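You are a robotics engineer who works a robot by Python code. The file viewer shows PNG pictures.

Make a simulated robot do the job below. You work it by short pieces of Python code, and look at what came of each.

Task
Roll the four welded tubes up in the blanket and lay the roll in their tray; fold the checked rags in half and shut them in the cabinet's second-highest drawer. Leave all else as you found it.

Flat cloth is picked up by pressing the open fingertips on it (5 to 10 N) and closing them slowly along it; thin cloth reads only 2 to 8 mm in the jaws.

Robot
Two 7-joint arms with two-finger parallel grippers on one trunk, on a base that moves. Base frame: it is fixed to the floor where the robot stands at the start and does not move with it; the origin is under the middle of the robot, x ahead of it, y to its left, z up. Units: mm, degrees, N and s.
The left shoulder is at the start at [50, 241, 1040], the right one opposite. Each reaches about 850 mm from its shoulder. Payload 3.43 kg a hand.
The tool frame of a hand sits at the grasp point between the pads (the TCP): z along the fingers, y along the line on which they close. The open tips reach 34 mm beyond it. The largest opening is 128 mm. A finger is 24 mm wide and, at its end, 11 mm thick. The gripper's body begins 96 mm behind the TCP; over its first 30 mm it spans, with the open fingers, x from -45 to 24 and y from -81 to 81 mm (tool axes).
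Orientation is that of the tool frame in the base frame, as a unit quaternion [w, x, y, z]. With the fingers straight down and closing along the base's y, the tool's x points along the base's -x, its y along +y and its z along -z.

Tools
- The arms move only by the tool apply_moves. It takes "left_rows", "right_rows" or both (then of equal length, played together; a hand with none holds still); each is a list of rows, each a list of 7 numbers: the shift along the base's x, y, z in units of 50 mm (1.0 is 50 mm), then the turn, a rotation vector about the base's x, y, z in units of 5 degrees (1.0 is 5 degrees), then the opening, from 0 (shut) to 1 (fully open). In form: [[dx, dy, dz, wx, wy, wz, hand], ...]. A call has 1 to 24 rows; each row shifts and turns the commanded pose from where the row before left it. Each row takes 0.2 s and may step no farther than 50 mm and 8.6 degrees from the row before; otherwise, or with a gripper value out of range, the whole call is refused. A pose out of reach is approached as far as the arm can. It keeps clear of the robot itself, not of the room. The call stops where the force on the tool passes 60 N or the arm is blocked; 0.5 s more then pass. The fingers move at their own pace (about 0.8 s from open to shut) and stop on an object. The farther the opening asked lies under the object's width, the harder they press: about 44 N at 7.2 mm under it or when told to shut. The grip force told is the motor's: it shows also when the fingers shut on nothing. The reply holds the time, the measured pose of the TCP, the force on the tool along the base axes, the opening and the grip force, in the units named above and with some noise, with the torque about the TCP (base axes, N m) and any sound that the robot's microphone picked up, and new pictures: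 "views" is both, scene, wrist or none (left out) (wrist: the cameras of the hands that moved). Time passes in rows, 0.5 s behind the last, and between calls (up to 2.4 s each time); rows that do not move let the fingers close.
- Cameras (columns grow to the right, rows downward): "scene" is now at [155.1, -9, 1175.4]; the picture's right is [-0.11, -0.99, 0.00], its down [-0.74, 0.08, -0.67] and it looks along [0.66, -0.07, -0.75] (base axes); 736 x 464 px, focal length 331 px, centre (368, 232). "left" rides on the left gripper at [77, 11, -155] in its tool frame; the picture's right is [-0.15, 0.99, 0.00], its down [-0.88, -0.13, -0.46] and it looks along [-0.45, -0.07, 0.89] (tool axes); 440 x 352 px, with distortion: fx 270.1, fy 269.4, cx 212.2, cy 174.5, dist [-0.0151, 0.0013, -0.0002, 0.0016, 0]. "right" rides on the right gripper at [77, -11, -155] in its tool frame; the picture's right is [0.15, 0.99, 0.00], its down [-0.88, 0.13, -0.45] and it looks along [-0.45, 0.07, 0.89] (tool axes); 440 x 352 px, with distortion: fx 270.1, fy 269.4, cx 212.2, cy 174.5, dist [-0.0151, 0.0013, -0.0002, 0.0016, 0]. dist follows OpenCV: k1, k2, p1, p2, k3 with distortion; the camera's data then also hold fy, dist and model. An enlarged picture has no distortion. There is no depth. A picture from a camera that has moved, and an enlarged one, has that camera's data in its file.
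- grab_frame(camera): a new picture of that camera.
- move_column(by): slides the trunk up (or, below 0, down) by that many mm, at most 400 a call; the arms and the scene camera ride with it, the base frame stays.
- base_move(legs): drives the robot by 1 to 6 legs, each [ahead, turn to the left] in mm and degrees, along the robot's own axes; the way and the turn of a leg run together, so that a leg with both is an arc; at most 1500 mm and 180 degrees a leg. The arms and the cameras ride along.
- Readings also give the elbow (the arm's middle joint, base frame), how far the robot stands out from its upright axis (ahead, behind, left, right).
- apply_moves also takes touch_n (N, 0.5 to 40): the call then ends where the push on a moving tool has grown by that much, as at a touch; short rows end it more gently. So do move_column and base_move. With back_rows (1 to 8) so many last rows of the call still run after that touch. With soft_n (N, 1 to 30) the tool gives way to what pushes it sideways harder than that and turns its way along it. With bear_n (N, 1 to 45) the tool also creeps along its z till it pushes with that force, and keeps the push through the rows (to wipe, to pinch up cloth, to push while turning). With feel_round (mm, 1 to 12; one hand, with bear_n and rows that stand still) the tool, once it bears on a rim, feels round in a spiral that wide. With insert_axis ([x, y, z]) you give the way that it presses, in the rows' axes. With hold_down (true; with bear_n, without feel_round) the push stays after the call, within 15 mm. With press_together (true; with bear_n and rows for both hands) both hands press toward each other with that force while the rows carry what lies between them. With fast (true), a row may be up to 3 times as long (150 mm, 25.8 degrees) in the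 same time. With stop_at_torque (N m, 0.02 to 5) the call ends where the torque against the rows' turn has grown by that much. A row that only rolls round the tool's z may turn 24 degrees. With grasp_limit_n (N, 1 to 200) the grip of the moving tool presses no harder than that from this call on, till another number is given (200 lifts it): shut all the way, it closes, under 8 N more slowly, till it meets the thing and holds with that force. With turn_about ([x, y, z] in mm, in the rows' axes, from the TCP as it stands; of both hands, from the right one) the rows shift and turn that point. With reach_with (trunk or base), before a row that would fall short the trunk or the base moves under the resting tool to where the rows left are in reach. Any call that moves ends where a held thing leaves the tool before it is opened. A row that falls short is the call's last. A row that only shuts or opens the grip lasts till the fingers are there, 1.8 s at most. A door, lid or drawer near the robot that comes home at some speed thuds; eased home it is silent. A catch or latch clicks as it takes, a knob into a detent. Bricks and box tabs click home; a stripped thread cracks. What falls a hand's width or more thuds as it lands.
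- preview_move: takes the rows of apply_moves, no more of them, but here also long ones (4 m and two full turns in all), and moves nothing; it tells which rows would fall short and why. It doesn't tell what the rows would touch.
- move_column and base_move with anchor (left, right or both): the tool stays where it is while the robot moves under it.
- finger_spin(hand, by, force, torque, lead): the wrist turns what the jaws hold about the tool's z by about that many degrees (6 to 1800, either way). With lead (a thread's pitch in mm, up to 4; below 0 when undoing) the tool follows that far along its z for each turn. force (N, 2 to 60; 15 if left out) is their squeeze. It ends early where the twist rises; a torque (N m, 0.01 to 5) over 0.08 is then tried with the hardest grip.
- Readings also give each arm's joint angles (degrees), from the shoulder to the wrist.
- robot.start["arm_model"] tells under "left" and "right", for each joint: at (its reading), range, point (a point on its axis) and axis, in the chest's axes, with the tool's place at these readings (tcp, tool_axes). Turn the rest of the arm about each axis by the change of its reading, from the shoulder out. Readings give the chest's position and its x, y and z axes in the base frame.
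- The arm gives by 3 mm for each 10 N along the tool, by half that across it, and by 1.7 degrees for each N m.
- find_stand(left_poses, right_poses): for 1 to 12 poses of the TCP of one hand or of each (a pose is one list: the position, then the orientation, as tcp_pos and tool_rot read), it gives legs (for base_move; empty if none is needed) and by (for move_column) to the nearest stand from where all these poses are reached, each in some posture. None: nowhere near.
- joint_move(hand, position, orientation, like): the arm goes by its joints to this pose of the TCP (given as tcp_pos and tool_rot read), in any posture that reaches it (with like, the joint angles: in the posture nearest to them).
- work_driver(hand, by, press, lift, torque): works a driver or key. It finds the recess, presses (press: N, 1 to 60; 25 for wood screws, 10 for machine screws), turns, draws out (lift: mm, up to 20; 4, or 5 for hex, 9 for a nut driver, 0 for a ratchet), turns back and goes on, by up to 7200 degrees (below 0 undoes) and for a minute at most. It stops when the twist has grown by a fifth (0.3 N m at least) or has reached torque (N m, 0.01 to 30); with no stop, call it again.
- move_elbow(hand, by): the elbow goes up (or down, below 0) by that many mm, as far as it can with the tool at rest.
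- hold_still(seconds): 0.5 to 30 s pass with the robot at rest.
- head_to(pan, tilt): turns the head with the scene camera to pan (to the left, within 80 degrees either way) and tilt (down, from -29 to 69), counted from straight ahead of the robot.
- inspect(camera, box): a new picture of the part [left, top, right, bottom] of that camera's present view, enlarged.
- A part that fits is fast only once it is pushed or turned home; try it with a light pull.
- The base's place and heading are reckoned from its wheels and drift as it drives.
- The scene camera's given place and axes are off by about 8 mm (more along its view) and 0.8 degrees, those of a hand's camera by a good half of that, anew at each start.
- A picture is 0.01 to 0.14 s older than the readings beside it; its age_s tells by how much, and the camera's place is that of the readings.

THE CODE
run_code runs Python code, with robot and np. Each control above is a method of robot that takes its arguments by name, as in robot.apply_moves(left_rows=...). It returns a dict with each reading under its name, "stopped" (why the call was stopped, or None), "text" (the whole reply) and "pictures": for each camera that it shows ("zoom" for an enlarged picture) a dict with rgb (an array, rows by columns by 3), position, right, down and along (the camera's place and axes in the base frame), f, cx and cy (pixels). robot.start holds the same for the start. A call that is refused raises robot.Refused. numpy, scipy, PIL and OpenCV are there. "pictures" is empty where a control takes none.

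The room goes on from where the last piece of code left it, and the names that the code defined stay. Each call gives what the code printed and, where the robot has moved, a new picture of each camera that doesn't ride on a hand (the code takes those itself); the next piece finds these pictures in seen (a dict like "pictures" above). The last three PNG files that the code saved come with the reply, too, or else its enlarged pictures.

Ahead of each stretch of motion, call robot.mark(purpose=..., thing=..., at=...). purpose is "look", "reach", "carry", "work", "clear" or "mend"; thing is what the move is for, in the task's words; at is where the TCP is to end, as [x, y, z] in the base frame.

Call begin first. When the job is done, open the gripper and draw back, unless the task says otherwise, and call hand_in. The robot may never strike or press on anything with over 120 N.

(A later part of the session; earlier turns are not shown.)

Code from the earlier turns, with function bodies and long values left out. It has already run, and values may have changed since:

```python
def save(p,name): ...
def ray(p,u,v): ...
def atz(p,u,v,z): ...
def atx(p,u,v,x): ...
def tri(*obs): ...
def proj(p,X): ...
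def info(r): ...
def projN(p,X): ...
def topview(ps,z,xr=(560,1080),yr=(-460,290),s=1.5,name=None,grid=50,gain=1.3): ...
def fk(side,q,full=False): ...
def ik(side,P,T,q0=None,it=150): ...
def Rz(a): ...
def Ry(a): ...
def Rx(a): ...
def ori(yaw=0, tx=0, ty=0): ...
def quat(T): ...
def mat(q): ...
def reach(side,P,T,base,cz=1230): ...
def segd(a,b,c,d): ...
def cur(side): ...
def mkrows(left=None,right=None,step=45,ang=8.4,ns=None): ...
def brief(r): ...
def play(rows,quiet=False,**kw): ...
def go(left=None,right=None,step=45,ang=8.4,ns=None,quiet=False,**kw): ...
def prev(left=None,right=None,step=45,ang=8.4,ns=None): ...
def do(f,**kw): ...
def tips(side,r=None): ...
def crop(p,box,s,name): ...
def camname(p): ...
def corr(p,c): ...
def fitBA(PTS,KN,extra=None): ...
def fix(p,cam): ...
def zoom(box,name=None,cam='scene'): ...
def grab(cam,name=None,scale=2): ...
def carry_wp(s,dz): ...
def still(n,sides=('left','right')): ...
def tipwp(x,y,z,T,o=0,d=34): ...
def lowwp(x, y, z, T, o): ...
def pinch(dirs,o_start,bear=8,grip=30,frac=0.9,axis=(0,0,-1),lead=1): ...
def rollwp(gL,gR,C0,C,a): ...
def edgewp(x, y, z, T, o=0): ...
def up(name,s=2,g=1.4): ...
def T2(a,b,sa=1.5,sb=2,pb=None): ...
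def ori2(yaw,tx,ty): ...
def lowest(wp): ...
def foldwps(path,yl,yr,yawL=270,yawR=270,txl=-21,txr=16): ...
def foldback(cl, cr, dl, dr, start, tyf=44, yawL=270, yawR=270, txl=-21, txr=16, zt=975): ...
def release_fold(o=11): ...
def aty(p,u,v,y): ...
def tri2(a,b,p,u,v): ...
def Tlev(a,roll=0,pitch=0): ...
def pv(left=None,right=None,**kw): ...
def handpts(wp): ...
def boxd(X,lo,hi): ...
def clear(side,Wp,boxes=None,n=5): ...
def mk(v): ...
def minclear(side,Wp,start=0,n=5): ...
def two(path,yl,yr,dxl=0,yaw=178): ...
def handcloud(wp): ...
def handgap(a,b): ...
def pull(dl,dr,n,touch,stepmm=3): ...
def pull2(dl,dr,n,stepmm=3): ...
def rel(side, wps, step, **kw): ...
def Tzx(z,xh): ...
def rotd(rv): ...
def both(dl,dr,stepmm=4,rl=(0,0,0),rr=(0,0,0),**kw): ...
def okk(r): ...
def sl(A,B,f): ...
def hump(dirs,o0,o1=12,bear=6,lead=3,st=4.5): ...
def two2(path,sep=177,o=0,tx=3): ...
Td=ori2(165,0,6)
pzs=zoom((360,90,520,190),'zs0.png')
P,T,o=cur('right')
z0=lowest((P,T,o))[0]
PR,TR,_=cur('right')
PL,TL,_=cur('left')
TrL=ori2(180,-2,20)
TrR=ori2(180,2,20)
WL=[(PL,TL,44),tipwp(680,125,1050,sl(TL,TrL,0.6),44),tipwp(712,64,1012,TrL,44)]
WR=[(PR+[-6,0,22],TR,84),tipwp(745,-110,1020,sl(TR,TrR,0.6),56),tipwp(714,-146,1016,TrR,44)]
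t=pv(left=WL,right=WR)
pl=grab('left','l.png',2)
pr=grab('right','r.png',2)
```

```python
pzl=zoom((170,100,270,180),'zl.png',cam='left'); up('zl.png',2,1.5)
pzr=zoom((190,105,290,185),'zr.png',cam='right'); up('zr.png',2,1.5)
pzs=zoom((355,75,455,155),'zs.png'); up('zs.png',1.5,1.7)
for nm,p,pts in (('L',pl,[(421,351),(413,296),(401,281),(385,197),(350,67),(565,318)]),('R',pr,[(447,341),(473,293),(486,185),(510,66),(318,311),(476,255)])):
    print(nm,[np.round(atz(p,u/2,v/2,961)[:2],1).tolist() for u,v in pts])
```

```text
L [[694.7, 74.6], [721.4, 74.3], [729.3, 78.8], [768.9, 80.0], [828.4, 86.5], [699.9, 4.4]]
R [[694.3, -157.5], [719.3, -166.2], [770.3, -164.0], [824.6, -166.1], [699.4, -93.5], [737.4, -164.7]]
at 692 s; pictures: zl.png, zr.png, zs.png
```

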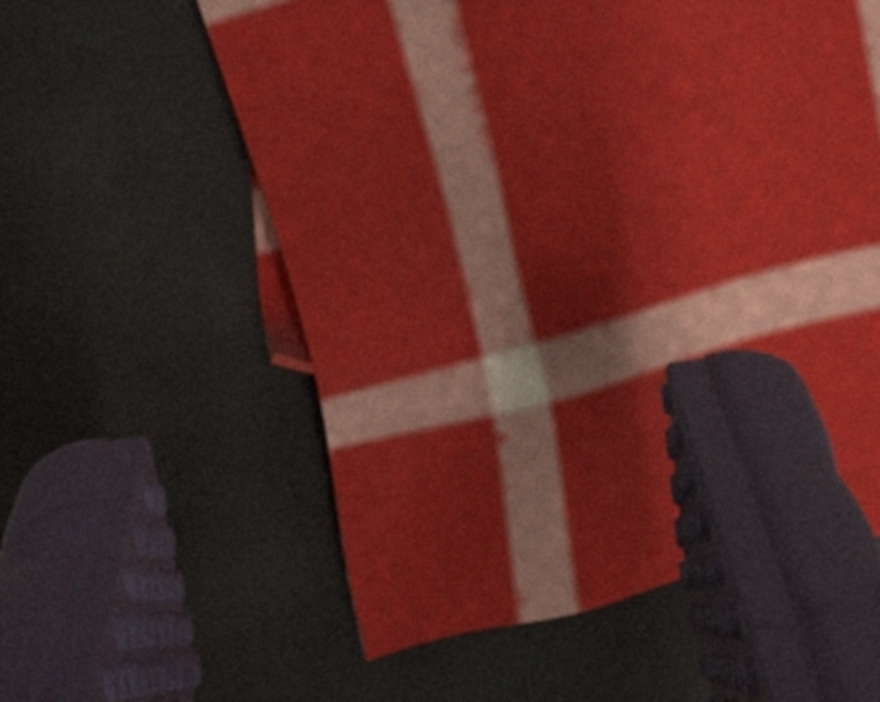

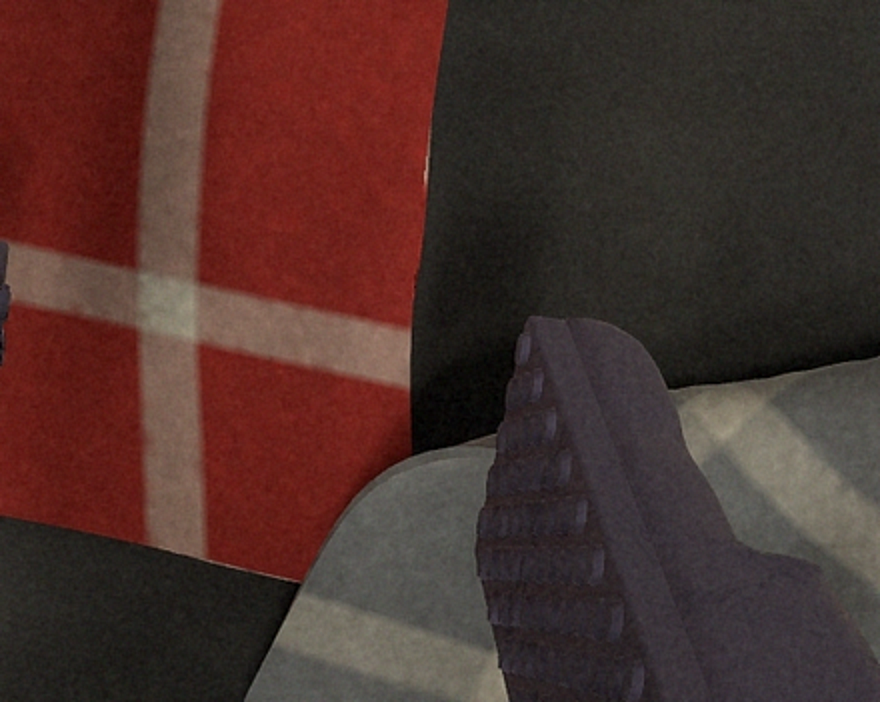

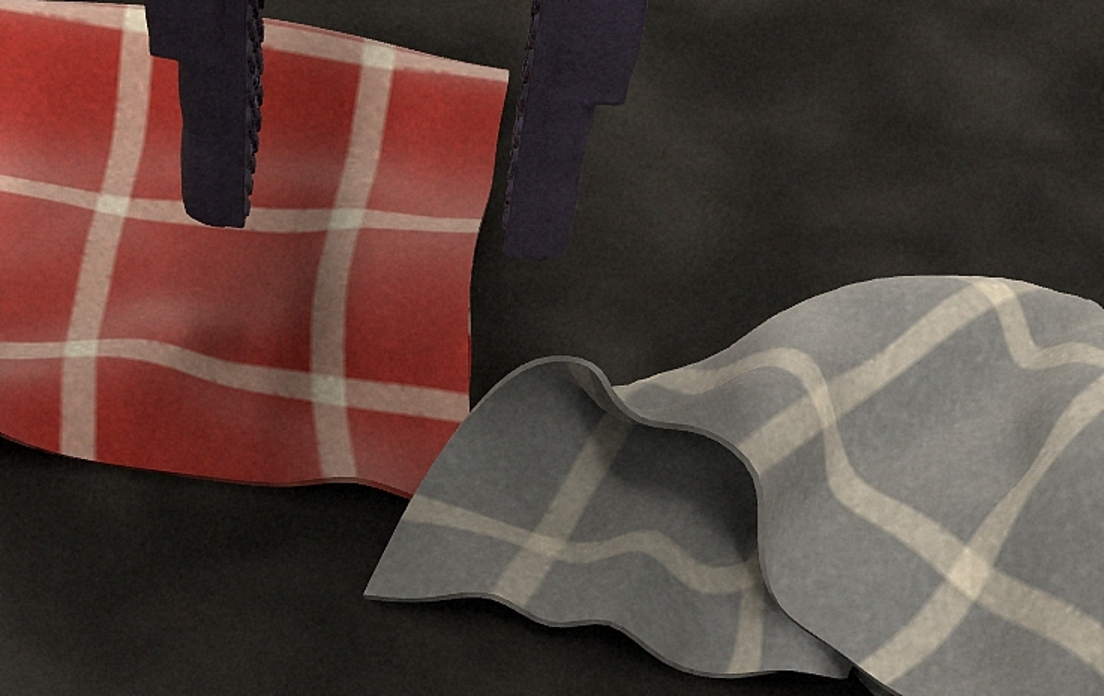

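```python
eL=atz(pl,464/2,341/2,961); eR=atz(pr,418/2,336/2,962); print(np.round(eL,1),np.round(eR,1))
print('bottom stripe L',np.round(atz(pzl,262/2,220/2,960),1),'top stripe L',np.round(atz(pzl,326/2,423/2,961),1),'bottom stripe R',np.round(atz(pzr,427/2,168/2,960),1),'top R',np.round(atz(pzr,411/2,357/2,962),1))
TpL=ori2(180,0,20); TpR=ori2(180,0,20)
WL=[lowwp(eL[0]-2,eL[1],980,TpL,0),lowwp(eL[0]-1,eL[1],965,TpL,0)]
WR=[lowwp(eR[0]+3,eR[1]+5,985,TpR,0),lowwp(eR[0]-1,eR[1]+4,965,TpR,0)]
t=pv(left=WL,right=WR); print(t,handgap(WL[-1],WR[-1]))
if 'every row' in t:
    robot.mark(purpose="work",thing="checked rags",at=[float(x) for x in WL[-1][0]+[25,0,-4]])
    r=go(left=WL,right=WR,step=[12,8],quiet=True)
    n=6
    rows={'left':[[0,0,0,0,0,0,0]]*3+[[25/n/50,2/n/50,0,0,0,0,0]]*n,'right':[[0,0,0,0,0,0,0]]*3+[[18/n/50,0,0,0,0,0,0]]*n}
    r=play(rows,bear_n=4,insert_axis=[0,0,-1]); print(lowest(cur('left')),lowest(cur('right')))
pl=grab('left','l.png',2); up('l.png',1,1.4); pr=grab('right','r.png',2); up('r.png',1,1.4)
pzs=zoom((235,55,425,165),'zs.png'); up('zs.png',1.5,1.7)
```

```text
[696.3  53.5 961. ] [ 694.7 -143.1  962. ]
bottom stripe L [743.8  77.4 960. ] top stripe L [721.1  73.9 961. ] bottom stripe R [ 740.7 -164.8  960. ] top R [ 720.  -166.2  962. ]
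every row is in reach 31
t=696.4 stop=None
 L P=[718.7, 54.8, 995.6] z=[ 0.34 -0.01 -0.94] x=[ 0.94 -0.    0.34] F=[-3.1, 0.9, 3.4] open=0.0 grip=33.8 q=[76, 34, -69, 81, -115, 84, 39]
 R P=[709.9, -137.8, 997.0] z=[ 0.34  0.01 -0.94] x=[ 0.94 -0.    0.34] F=[-0.8, 1.0, 5.2] open=0.0 grip=33.9 q=[91, 3, -93, 65, 74, -79, -113]
 base [115.3, -187.5, 2.9] chest z 1224
 >> left joints allow a turn about the tool's z of: [210.0, -160.0]
 >> right joints allow a turn about the tool's z of: [310.0, -60.0]
 >> stops so far: 5, the hardest at 62 N
(959.8, 1062.6) (961.2, 1064.2)
at 696 s; pictures: scene, l.png, r.png, zs.png
```

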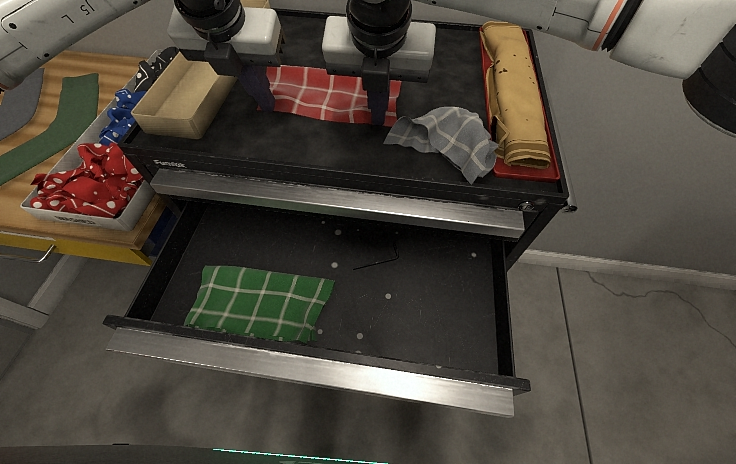

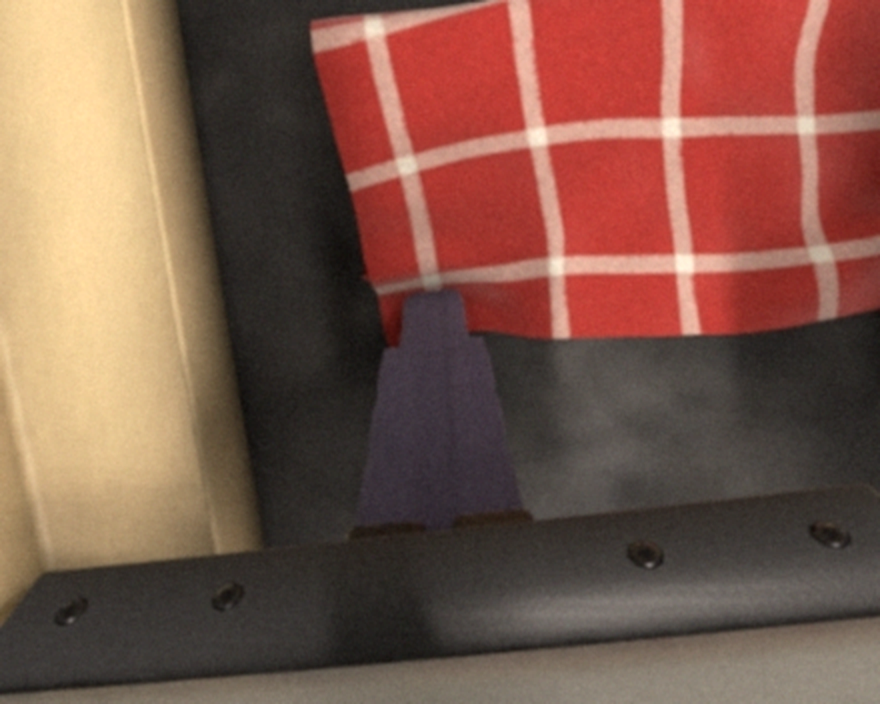

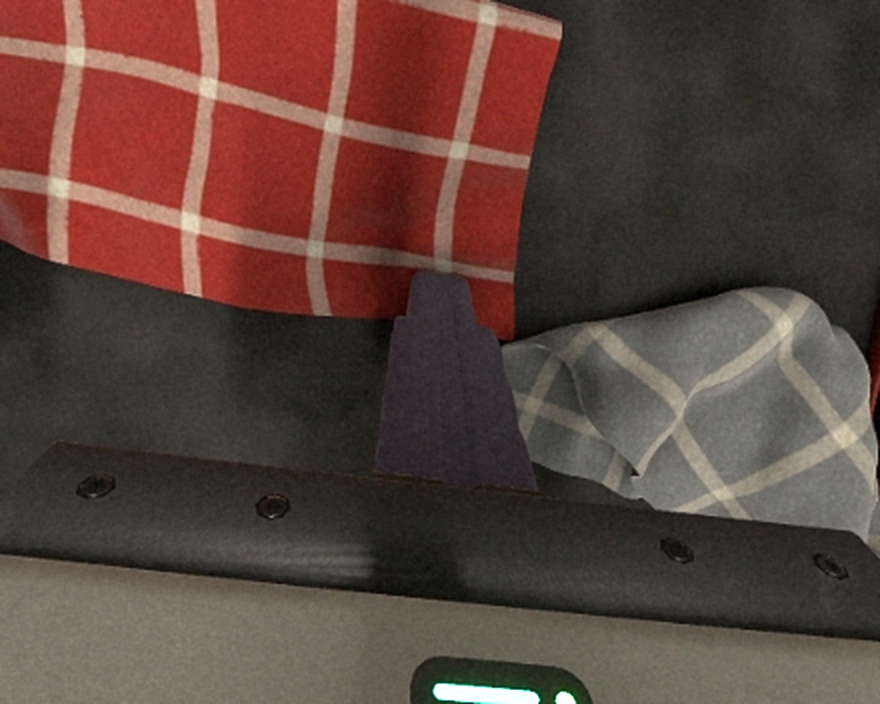

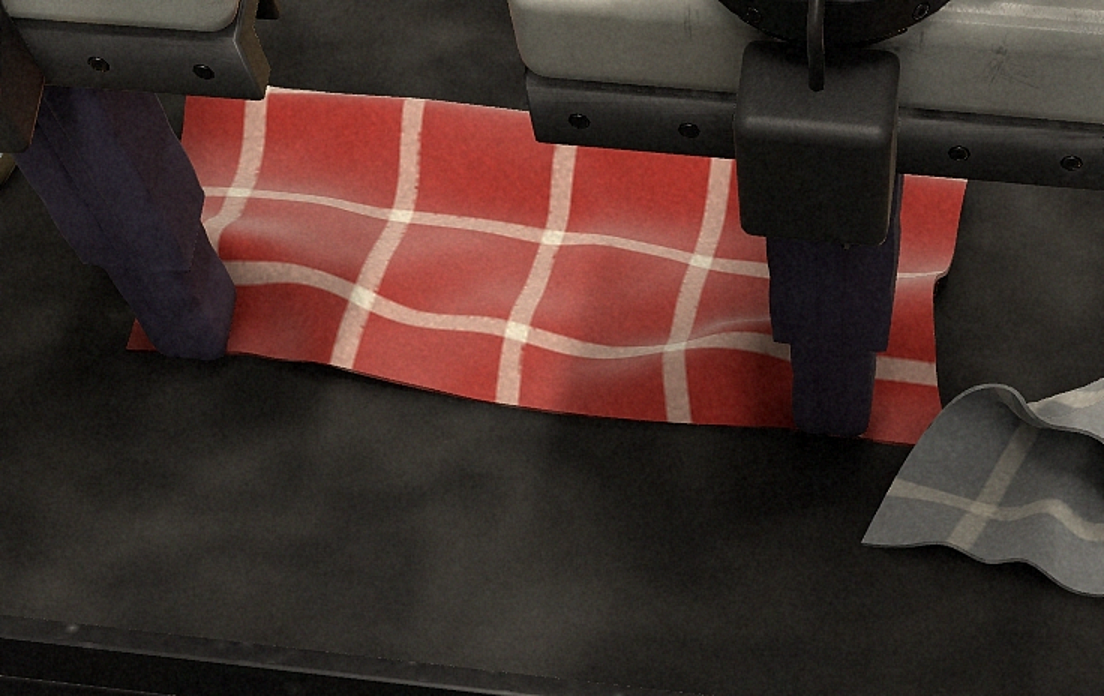

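```python
pzl=zoom((150,95,250,175),'zl.png',cam='left'); up('zl.png',2,1.8)
pzr=zoom((210,60,350,172),'zr.png',cam='right'); up('zr.png',2,1.8)
for nm,p,pts in (('L',pl,[(386,345),(378,290),(363,277),(349,183),(311,20)]),('R',pr,[(513,340),(514,277),(529,162),(562,22)])):
    print(nm,[np.round(atz(p,u/2,v/2,962)[:2],1).tolist() for u,v in pts])
```

```text
L [[722.8, 75.7], [744.4, 75.5], [750.2, 80.5], [785.9, 80.2], [845.7, 84.7]]
R [[710.3, -170.2], [735.0, -166.5], [779.0, -165.0], [830.7, -168.9]]
at 696 s; pictures: zl.png, zr.png
```

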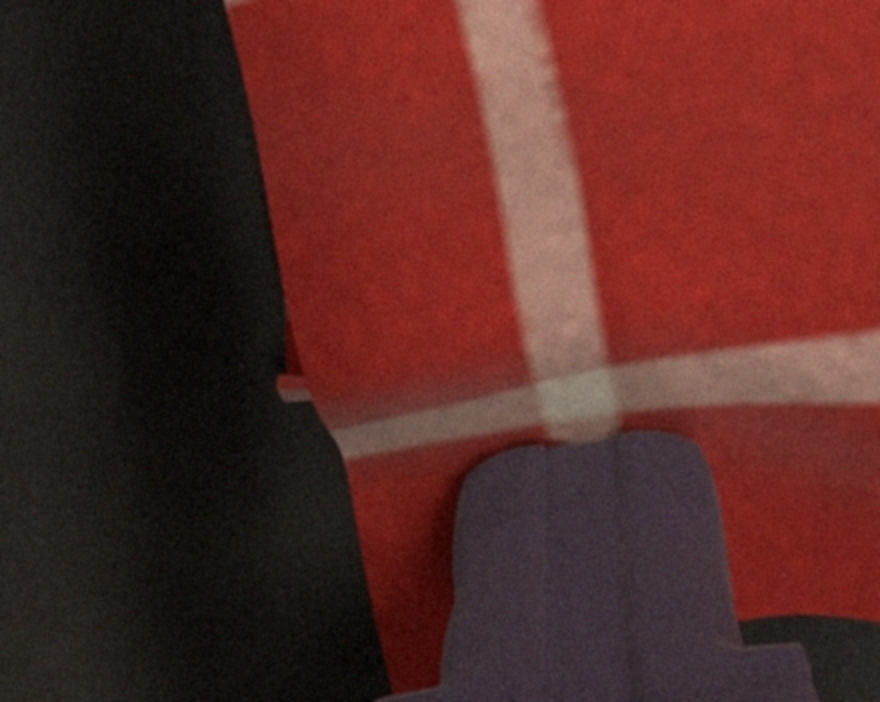

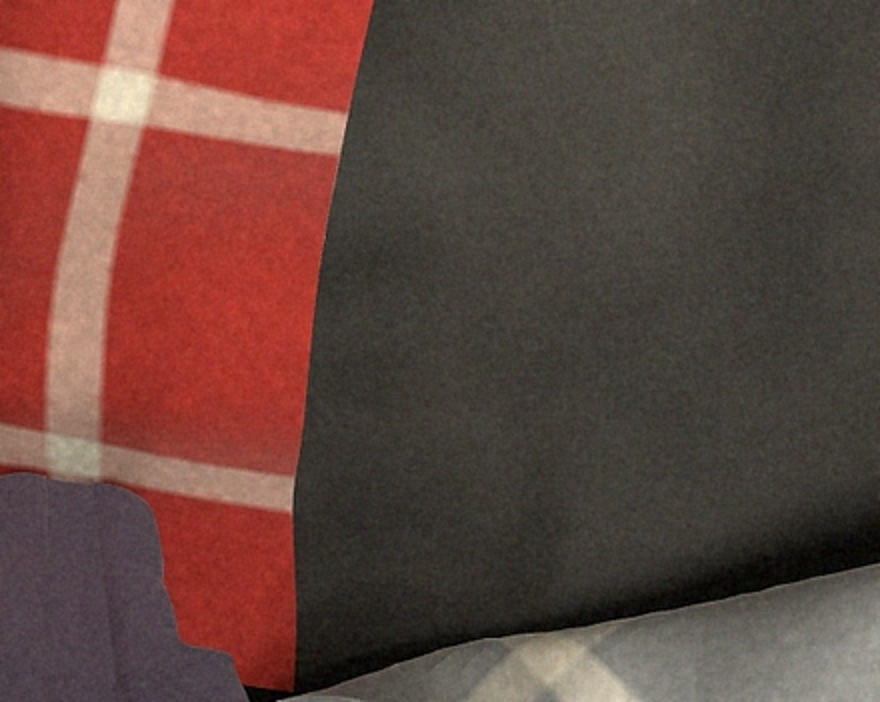

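```python
PL,TL,_=cur('left')
T=ori2(180,-1,20)
WL=[(PL+[0,0,12],TL,20),lowwp(721.5,57,972,T,44),lowwp(721.5,57,965,T,44)]
robot.mark(purpose="mend",thing="checked rags",at=[float(x) for x in WL[-1][0]])
r=go(left=WL,step=[8,8,7],ns=[0,2,0],quiet=True)
r=hump({'left':(0,-1,0)},44,bear=5,lead=2)
print(lowest(cur('left')))
pzl=zoom((160,100,280,196),'zl.png',cam='left'); up('zl.png',2,1.6)
pzs=zoom((235,55,335,135),'zs.png'); up('zs.png',1.5,1.7)
```

```text
t=700.5 stop=None
 L P=[720.6, 41.9, 996.3] z=[ 0.35 -0.01 -0.94] x=[0.94 0.   0.35] F=[-0.5, 3.4, 4.0] open=10.5 grip=0.1 q=[76, 33, -69, 81, -116, 84, 40]
 R P=[710.0, -137.6, 997.0] z=[ 0.34  0.01 -0.94] x=[0.94 0.   0.34] F=[-0.3, 0.7, 4.8] open=0.0 grip=34.0 q=[91, 3, -93, 65, 74, -79, -113]
 base [115.3, -187.5, 2.9] chest z 1224
 >> left joints allow a turn about the tool's z of: [210.0, -160.0]
 >> stops so far: 5, the hardest at 62 N
(960.4, 1062.5)
at 701 s; pictures: scene, zl.png, zs.png
```

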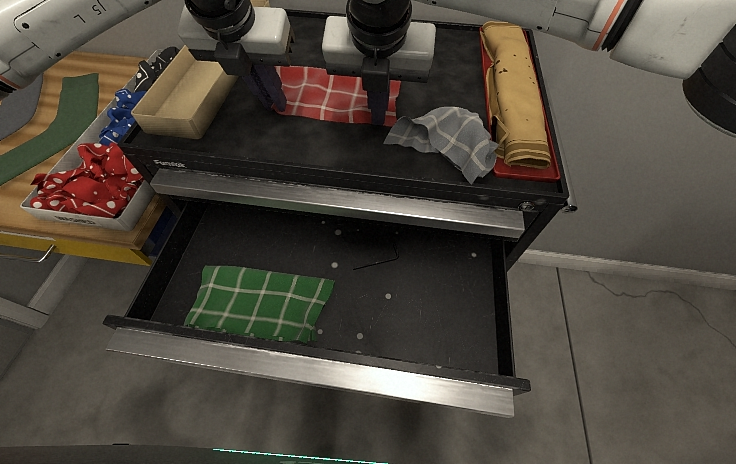

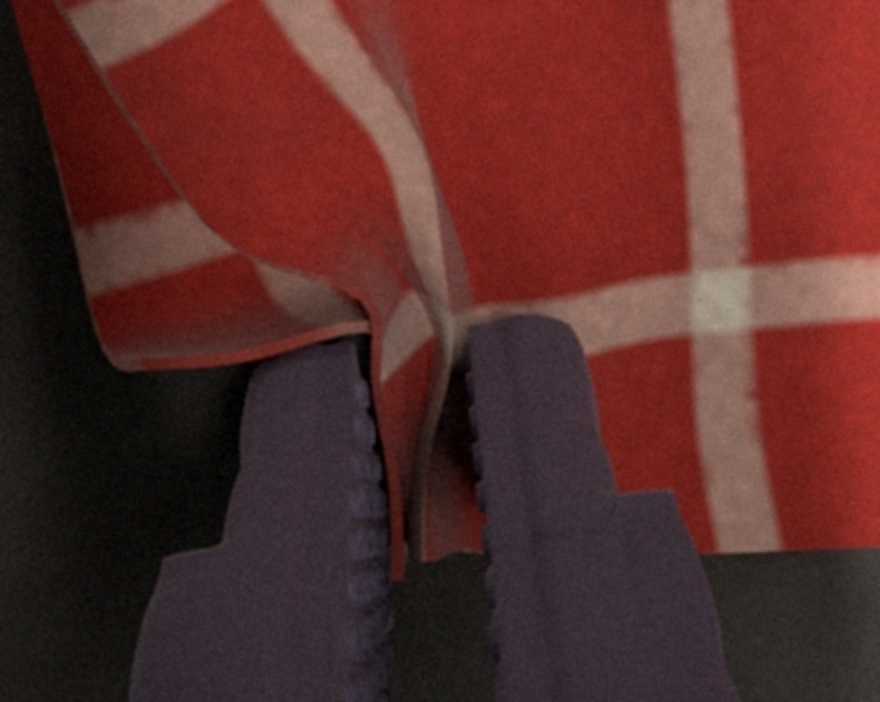

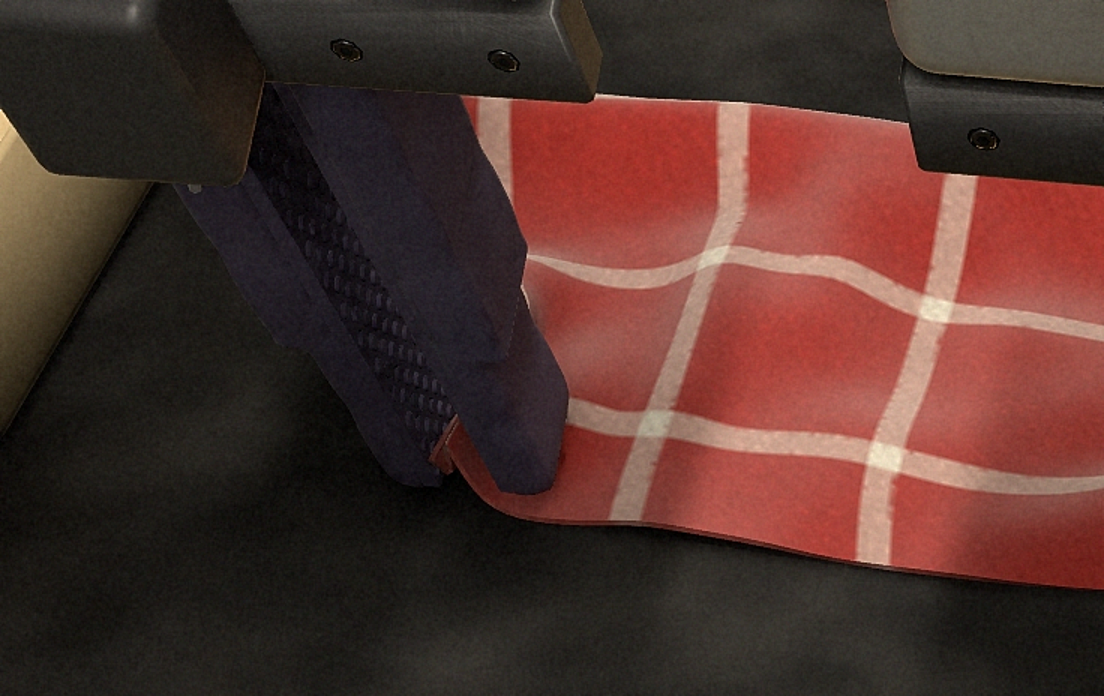

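```python
r=play({'left':[[0,0,7/50,0,0,0,12/128],[0,0,0,0,0,0,0]]},True); print(r['left_opening'],r['left_grasp_force'])
r=rel('left',[((4,0,22),(0,0,0)),((16,-2,22),(0,0,0))],8)
pzl=zoom((140,80,300,208),'zl.png',cam='left'); up('zl.png',2,1.6)
pzs=zoom((235,55,425,165),'zs.png'); up('zs.png',1.5,1.7)
```

```text
2.6 44.0
None | left [ 751.7   39.1 1012.2] F [-0.4, 0.1, -1.2] 1.3 open 2.6 44.3
at 704 s; pictures: scene, zl.png, zs.png
```

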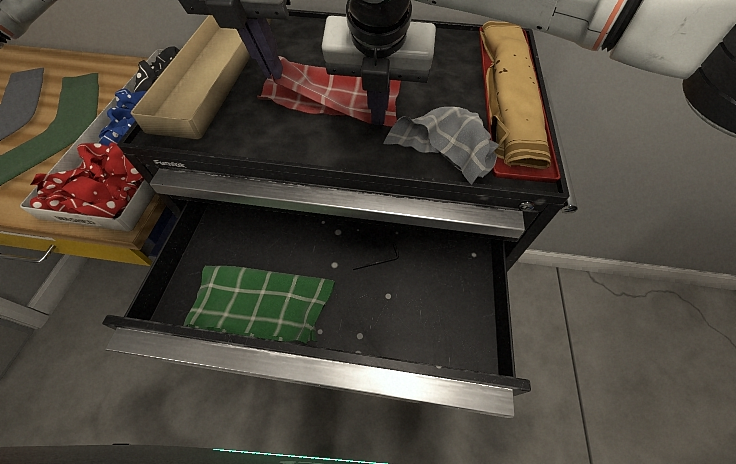

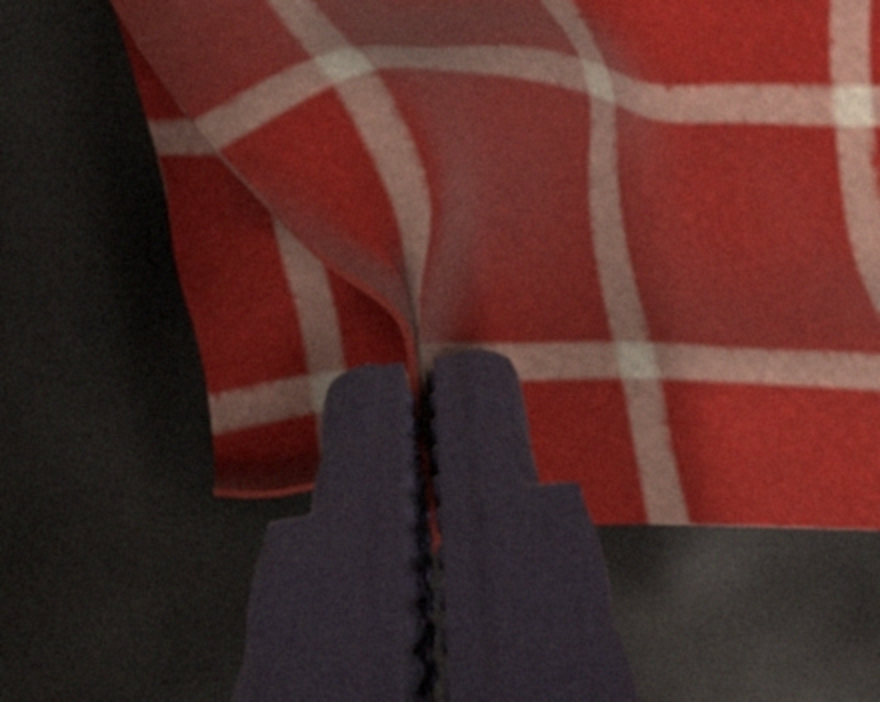

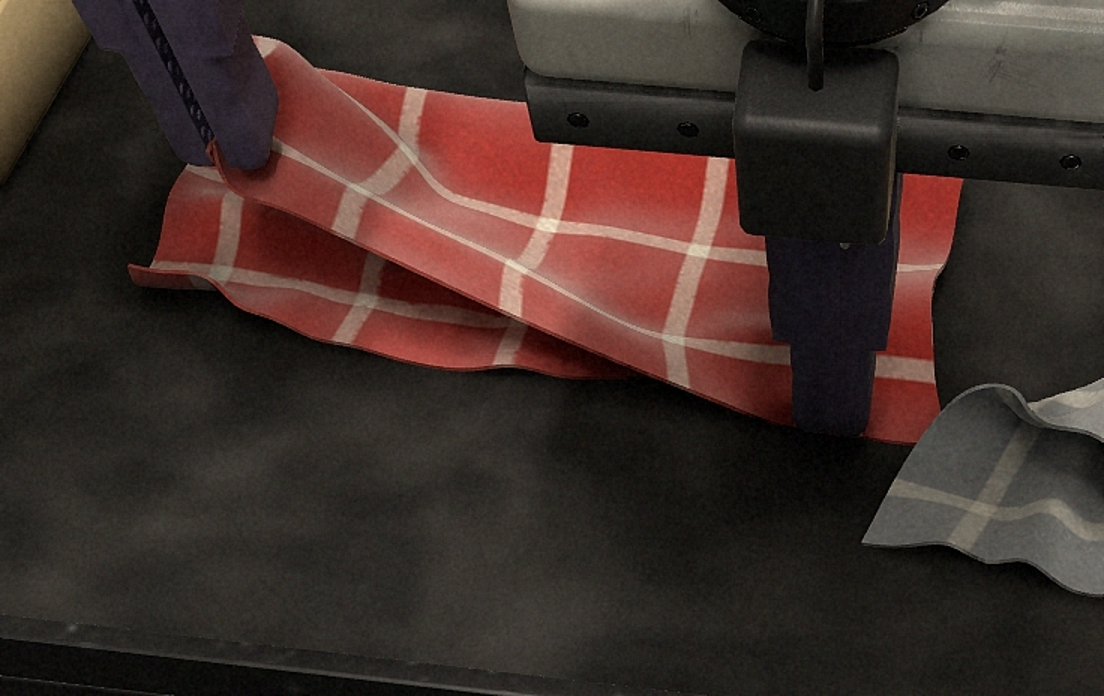

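```python
print('bottom stripe@side',np.round(atz(pzl,210/2,412/2,960),1),'crossing',np.round(atz(pzl,328/2,393/2,960),1),'corner',tri((pzl,216/2,495/2),(pzs,128/1.5,266/1.5)))
for nm,(u,v) in dict(cross1=(220,274),cross2=(364,301),end2=(342,344),end3=(505,366),end35=(620,380),topR=(915,444),topRstripe=(935,372)).items(): print(nm,np.round(atz(pzs,u/1.5,v/1.5,960),1))
print('top: end2',tri((pzl,668/2,524/2),(pzs,341/1.5,234/1.5)),'cross2',tri((pzl,638/2,361/2),(pzs,354/1.5,193/1.5)), cur('left')[0])
```

```text
bottom stripe@side [757.6  78.4 960. ] crossing [757.9  57.2 960. ] corner (array([744.034,  77.344, 969.776]), [0.7, 0.7])
cross1 [756.8  54.5 960. ]
cross2 [750.2   8.2 960. ]
end2 [730.  10. 960.]
end3 [726.7 -39.6 960. ]
end35 [725.  -74.1 960. ]
topR [ 709.1 -161.8  960. ]
topRstripe [ 740.7 -165.   960. ]
top: end2 (array([732.061,   4.952, 995.407]), [0.7, 0.7]) cross2 (array([756.728,   6.83 , 991.628]), [0.3, 0.3]) [ 740.1   39.6 1044.2]
at 704 s; pictures: none, as the robot has not moved
```

```python
PL,TL,_=cur('left'); PR,TR,_=cur('right')
TrL=ori2(180,-3,20); TrR=ori2(180,3,20)
robot.mark(purpose="work",thing="checked rags",at=[736.0,41.0,1002.0])
r=go(left=[(PL+[-2,1,-24],TL,0),(PL+[-4,2,-42],TL,0)],step=[12,9],quiet=True)
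PL,TL,_=cur('left')
WL=[(PL+[0,17,2],TL,44),lowwp(750,58,980,TrL,48),lowwp(757,58,968,TrL,48)]
WR=[(PR+[0,0,14],TR,20),lowwp(735,-145,980,TrR,48),lowwp(740,-145,968,TrR,48)]
t=pv(left=WL,right=WR); print(t,handgap(lowwp(757,40,960,TrL,12),lowwp(740,-127,960,TrR,12)))
robot.mark(purpose="reach",thing="checked rags",at=[float(x) for x in WL[-1][0]])
if 'every row' in t: r=go(left=WL,right=WR,step=[7,12,8],quiet=True)
pzl=zoom((150,90,290,202),'zl.png',cam='left'); up('zl.png',2,1.6)
pzr=zoom((160,90,300,202),'zr.png',cam='right'); up('zr.png',2,1.6)
pzs=zoom((235,55,425,165),'zs.png'); up('zs.png',1.5,1.7)
```

```text
every row is in reach 20
at 707 s; pictures: scene, zl.png, zr.png, zs.png
```

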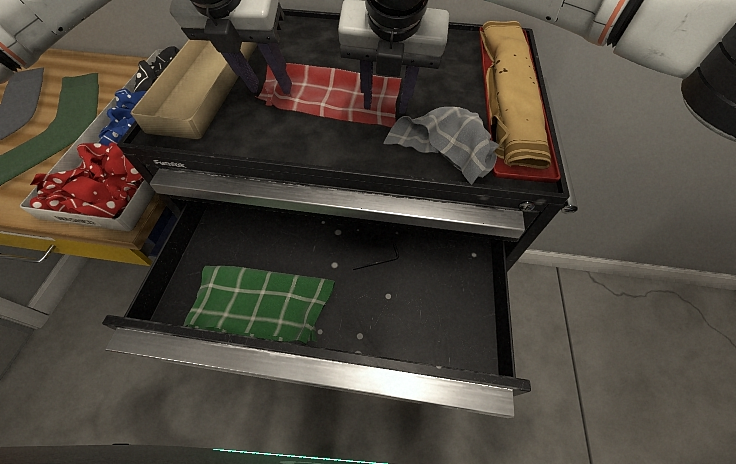

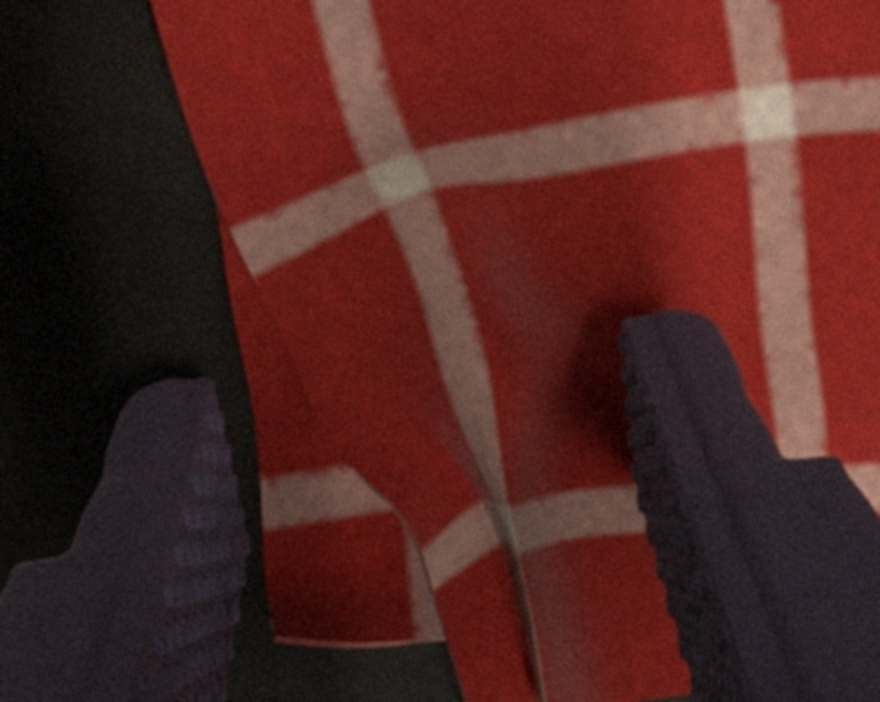

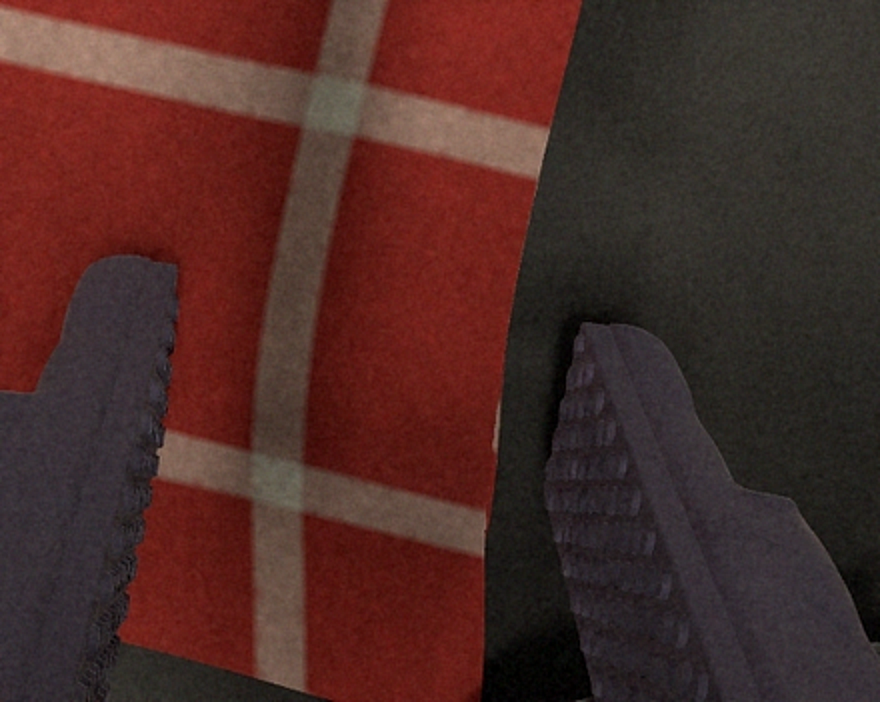

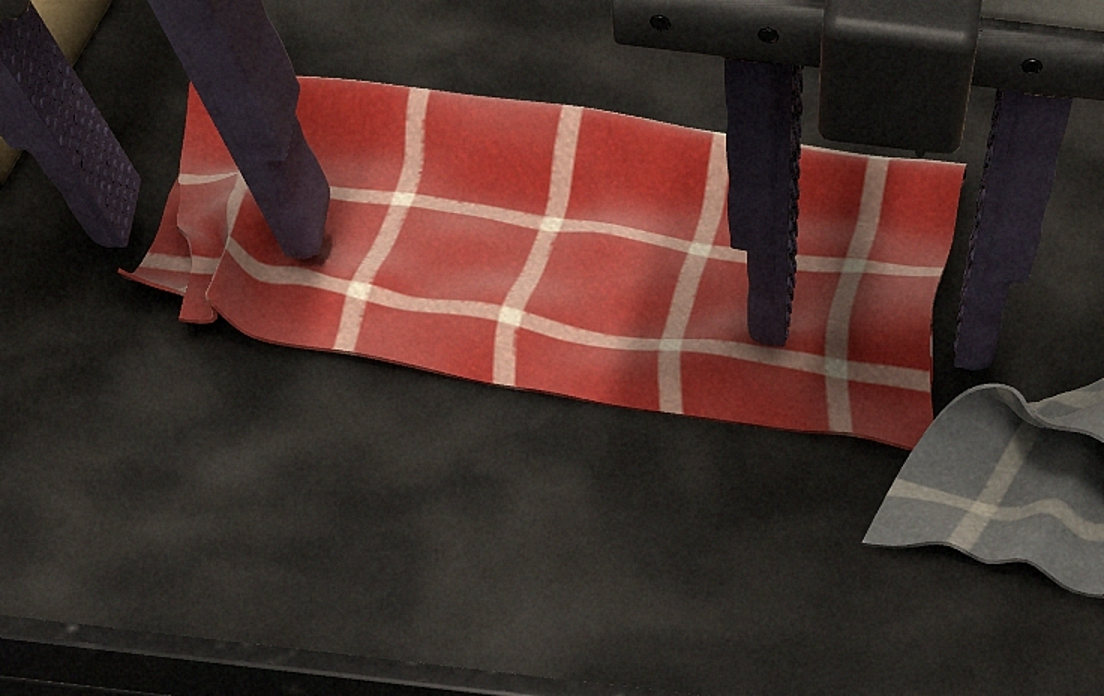

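```python
r=hump({'left':(0,-1,0),'right':(0,1,0)},48,bear=6,lead=3)
print(lowest(cur('left')),lowest(cur('right')))
pzl=zoom((160,100,280,196),'zl.png',cam='left'); up('zl.png',2,1.6)
pzr=zoom((160,100,280,196),'zr.png',cam='right'); up('zr.png',2,1.6)
pzs=zoom((235,55,425,165),'zs.png'); up('zs.png',1.5,1.7)
```

```text
t=710.4 stop=None
 L P=[755.3, 42.6, 996.5] z=[ 0.35 -0.04 -0.94] x=[ 0.94 -0.    0.35] F=[-0.9, 2.5, 4.9] open=11.4 grip=1.7 q=[77, 28, -69, 69, -115, 81, 33]
 R P=[738.6, -130.8, 997.4] z=[ 0.35  0.05 -0.94] x=[ 0.94 -0.    0.35] F=[1.4, -2.1, 5.6] open=12.4 grip=4.4 q=[89, 0, -90, 55, 74, -76, -119]
 base [115.3, -187.5, 2.9] chest z 1224
 >> left joints allow a turn about the tool's z of: [210.0, -160.0]
 >> right joints allow a turn about the tool's z of: [300.0, -50.0]
 >> stops so far: 5, the hardest at 62 N
(960.2, 1061.5) (960.9, 1062.5)
at 710 s; pictures: scene, zl.png, zr.png, zs.png
```

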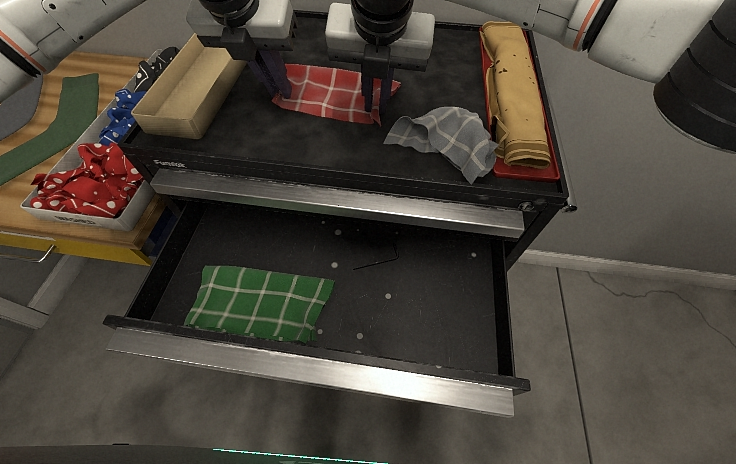

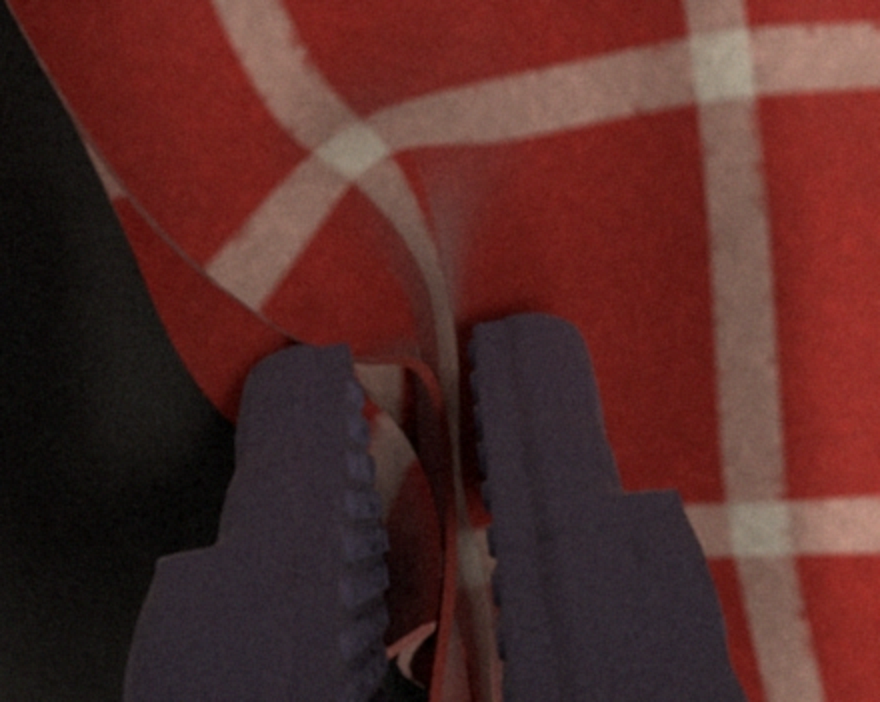

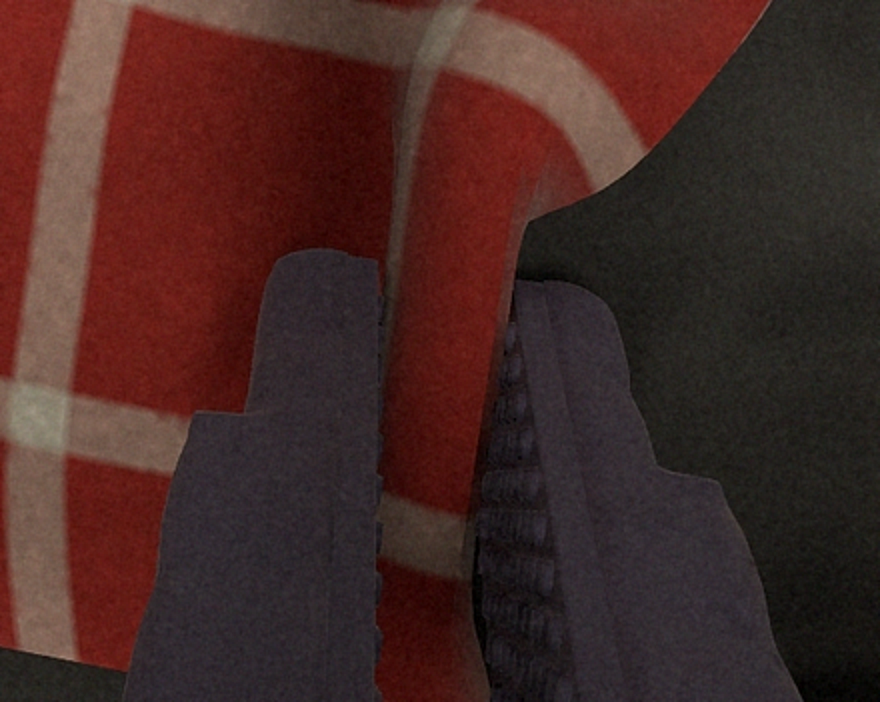

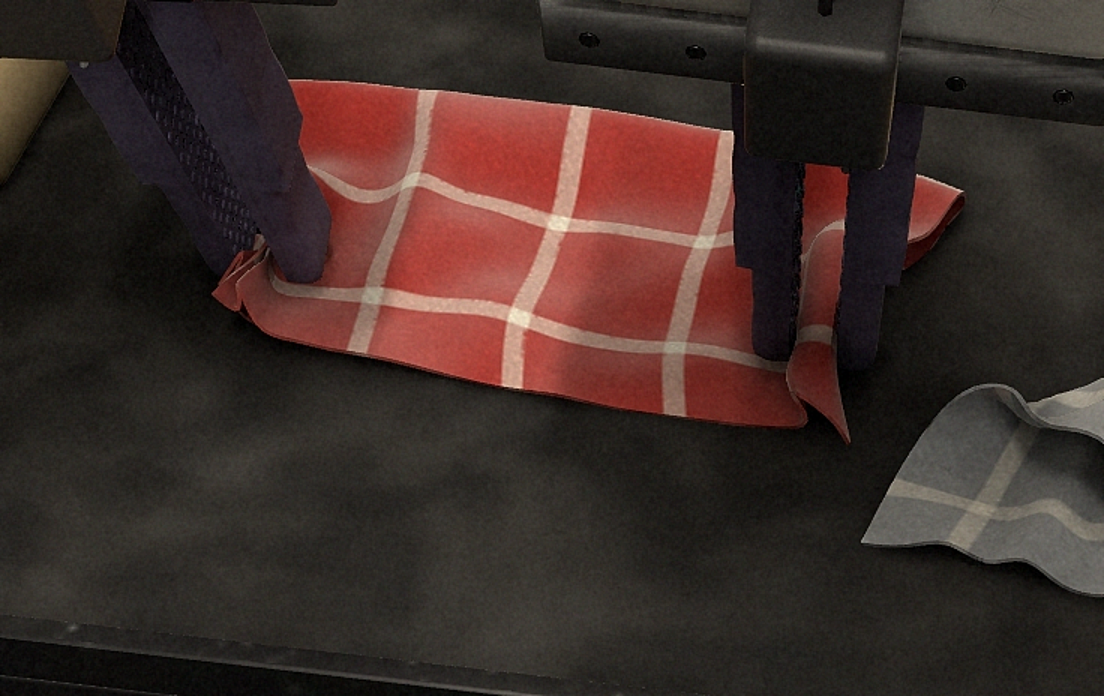

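```python
robot.mark(purpose="carry",thing="checked rags",at=[420.0,-136.0,809.0])
rows={s:[[0,0,8.5/50,0,0,0,12/128],[0,0,0,0,0,0,2.5/128]] for s in ('left','right')}
r=play(rows,True); print(r['left_opening'],r['left_grasp_force'],r['right_opening'],r['right_grasp_force'],lowest(cur('left')),lowest(cur('right')))
rows={'left':[[-3/50,0,6/50,0,0,0,2.5/128]]*6,'right':[[-1.5/50,0,6/50,0,0,0,2.5/128]]*6}
r=play(rows,touch_n=8)
pzs=zoom((235,45,425,165),'zs.png'); up('zs.png',1.5,1.7)
```

```text
4.2 8.2 4.8 12.5 (964.4, 1066.6) (966.4, 1069.0)
t=714.2 stop=None
 L P=[737.8, 43.0, 1037.1] z=[ 0.34 -0.04 -0.94] x=[ 0.94 -0.    0.34] F=[-0.1, 0.4, -1.0] open=4.2 grip=7.8 q=[80, 30, -67, 74, -112, 87, 36]
 R P=[729.8, -129.8, 1038.4] z=[ 0.34  0.05 -0.94] x=[ 0.94 -0.    0.34] F=[0.1, -0.3, -1.1] open=4.8 grip=12.1 q=[93, 1, -88, 58, 75, -81, -119]
 base [115.3, -187.5, 2.9] chest z 1224
 >> left joints allow a turn about the tool's z of: [210.0, -140.0]
 >> right joints allow a turn about the tool's z of: [300.0, -50.0]
 >> stops so far: 5, the hardest at 62 N
at 715 s; pictures: scene, zs.png
```

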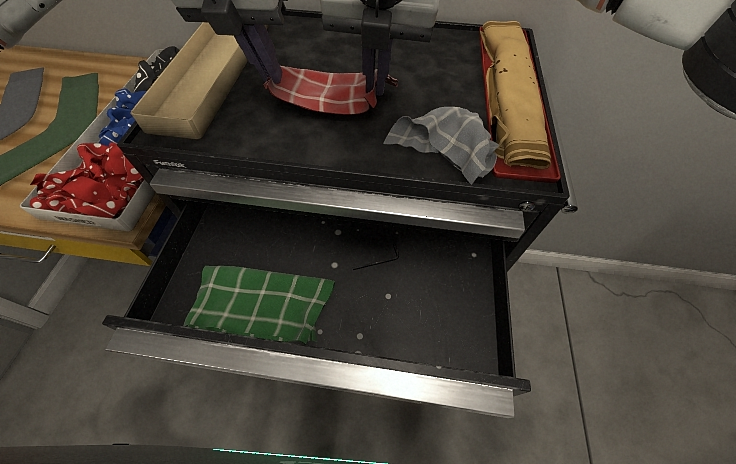

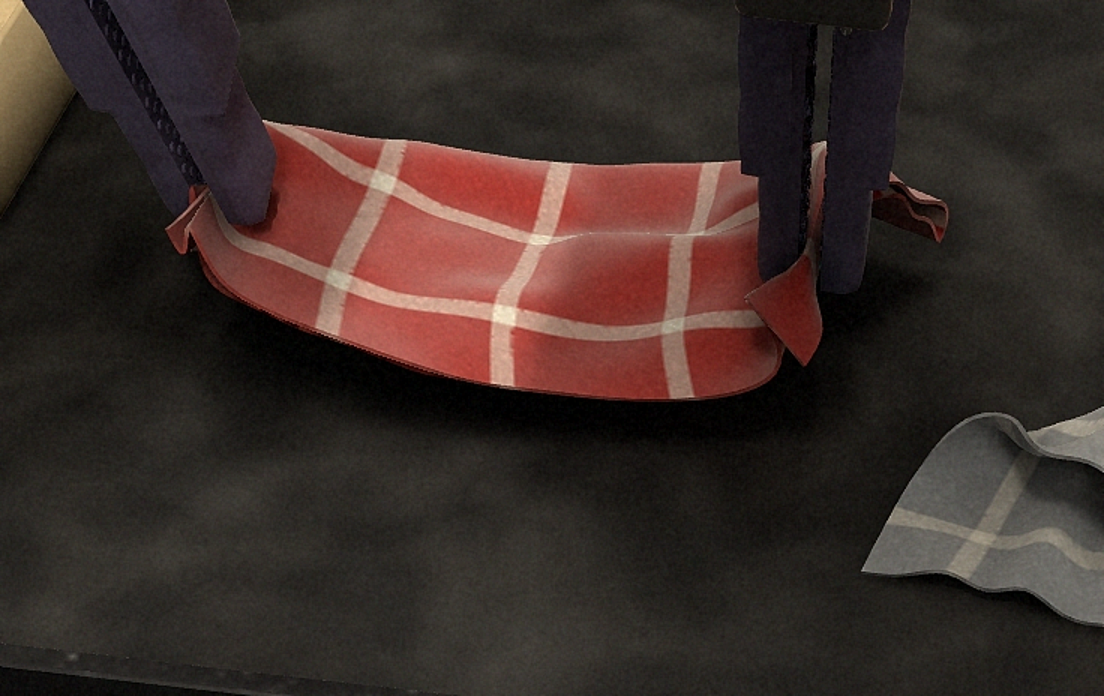

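```python
yc=-222;tf=14
carry=[(725,-44,1075,20),(640,-55,1110,18),(535,-130,1085,16),(485,-205,1000,tf),(474,yc,895,tf)]
lay=[(470,yc,845,tf),(458,yc,812,tf),(442,yc,788,tf),(430,yc,776,tf)]
WL,WR=two2(carry+lay,sep=177,o=2.5)
t=pv(left=WL,right=WR); print(t); clear('right',WR)
if 'every row' in t: r=go(left=WL[:5],right=WR[:5],step=[25,35,45,40,30])
pl=grab('left','l.png',2); up('l.png',1,1.5); pr=grab('right','r.png',2); up('r.png',1,1.5)
```

```text
every row is in reach
[ 725. -132. 1075.] {'cab': (46, 149)}
[ 640. -144. 1110.] {}
[ 535. -218. 1085.] {}
[ 485. -294. 1000.] {}
[ 474. -310.  895.] {}
[ 470. -310.  845.] {'dR': (47, 114)}
[ 458. -310.  812.] {'dR': (38, 81)}
[ 442. -310.  788.] {'h2': (46, 59), 'dR': (37, 57), 'dF': (40, 57)}
[ 430. -310.  776.] {'h2': (31, 48), 'dR': (33, 45), 'dF': (24, 45)}
t=719.1 stop=None
 L P=[465.2, -132.2, 928.7] z=[ 0.25 -0.06 -0.97] x=[ 0.97 -0.    0.25] F=[-1.5, 0.9, 0.6] open=4.2 grip=8.8 q=[76, 24, -92, 124, -118, 89, 96]
 R P=[465.2, -312.4, 927.8] z=[ 0.24  0.05 -0.97] x=[ 0.97 -0.    0.24] F=[1.6, -0.7, 2.1] open=4.8 grip=12.4 q=[79, 47, -95, 136, 60, -84, -85]
 base [115.3, -187.5, 2.9] chest z 1226
 >> left joints allow a turn about the tool's z of: [280.0, -90.0]
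 >> right joints allow a turn about the tool's z of: [280.0, -110.0]
 >> stops so far: 5, the hardest at 62 N
at 719 s; pictures: scene, l.png, r.png
```

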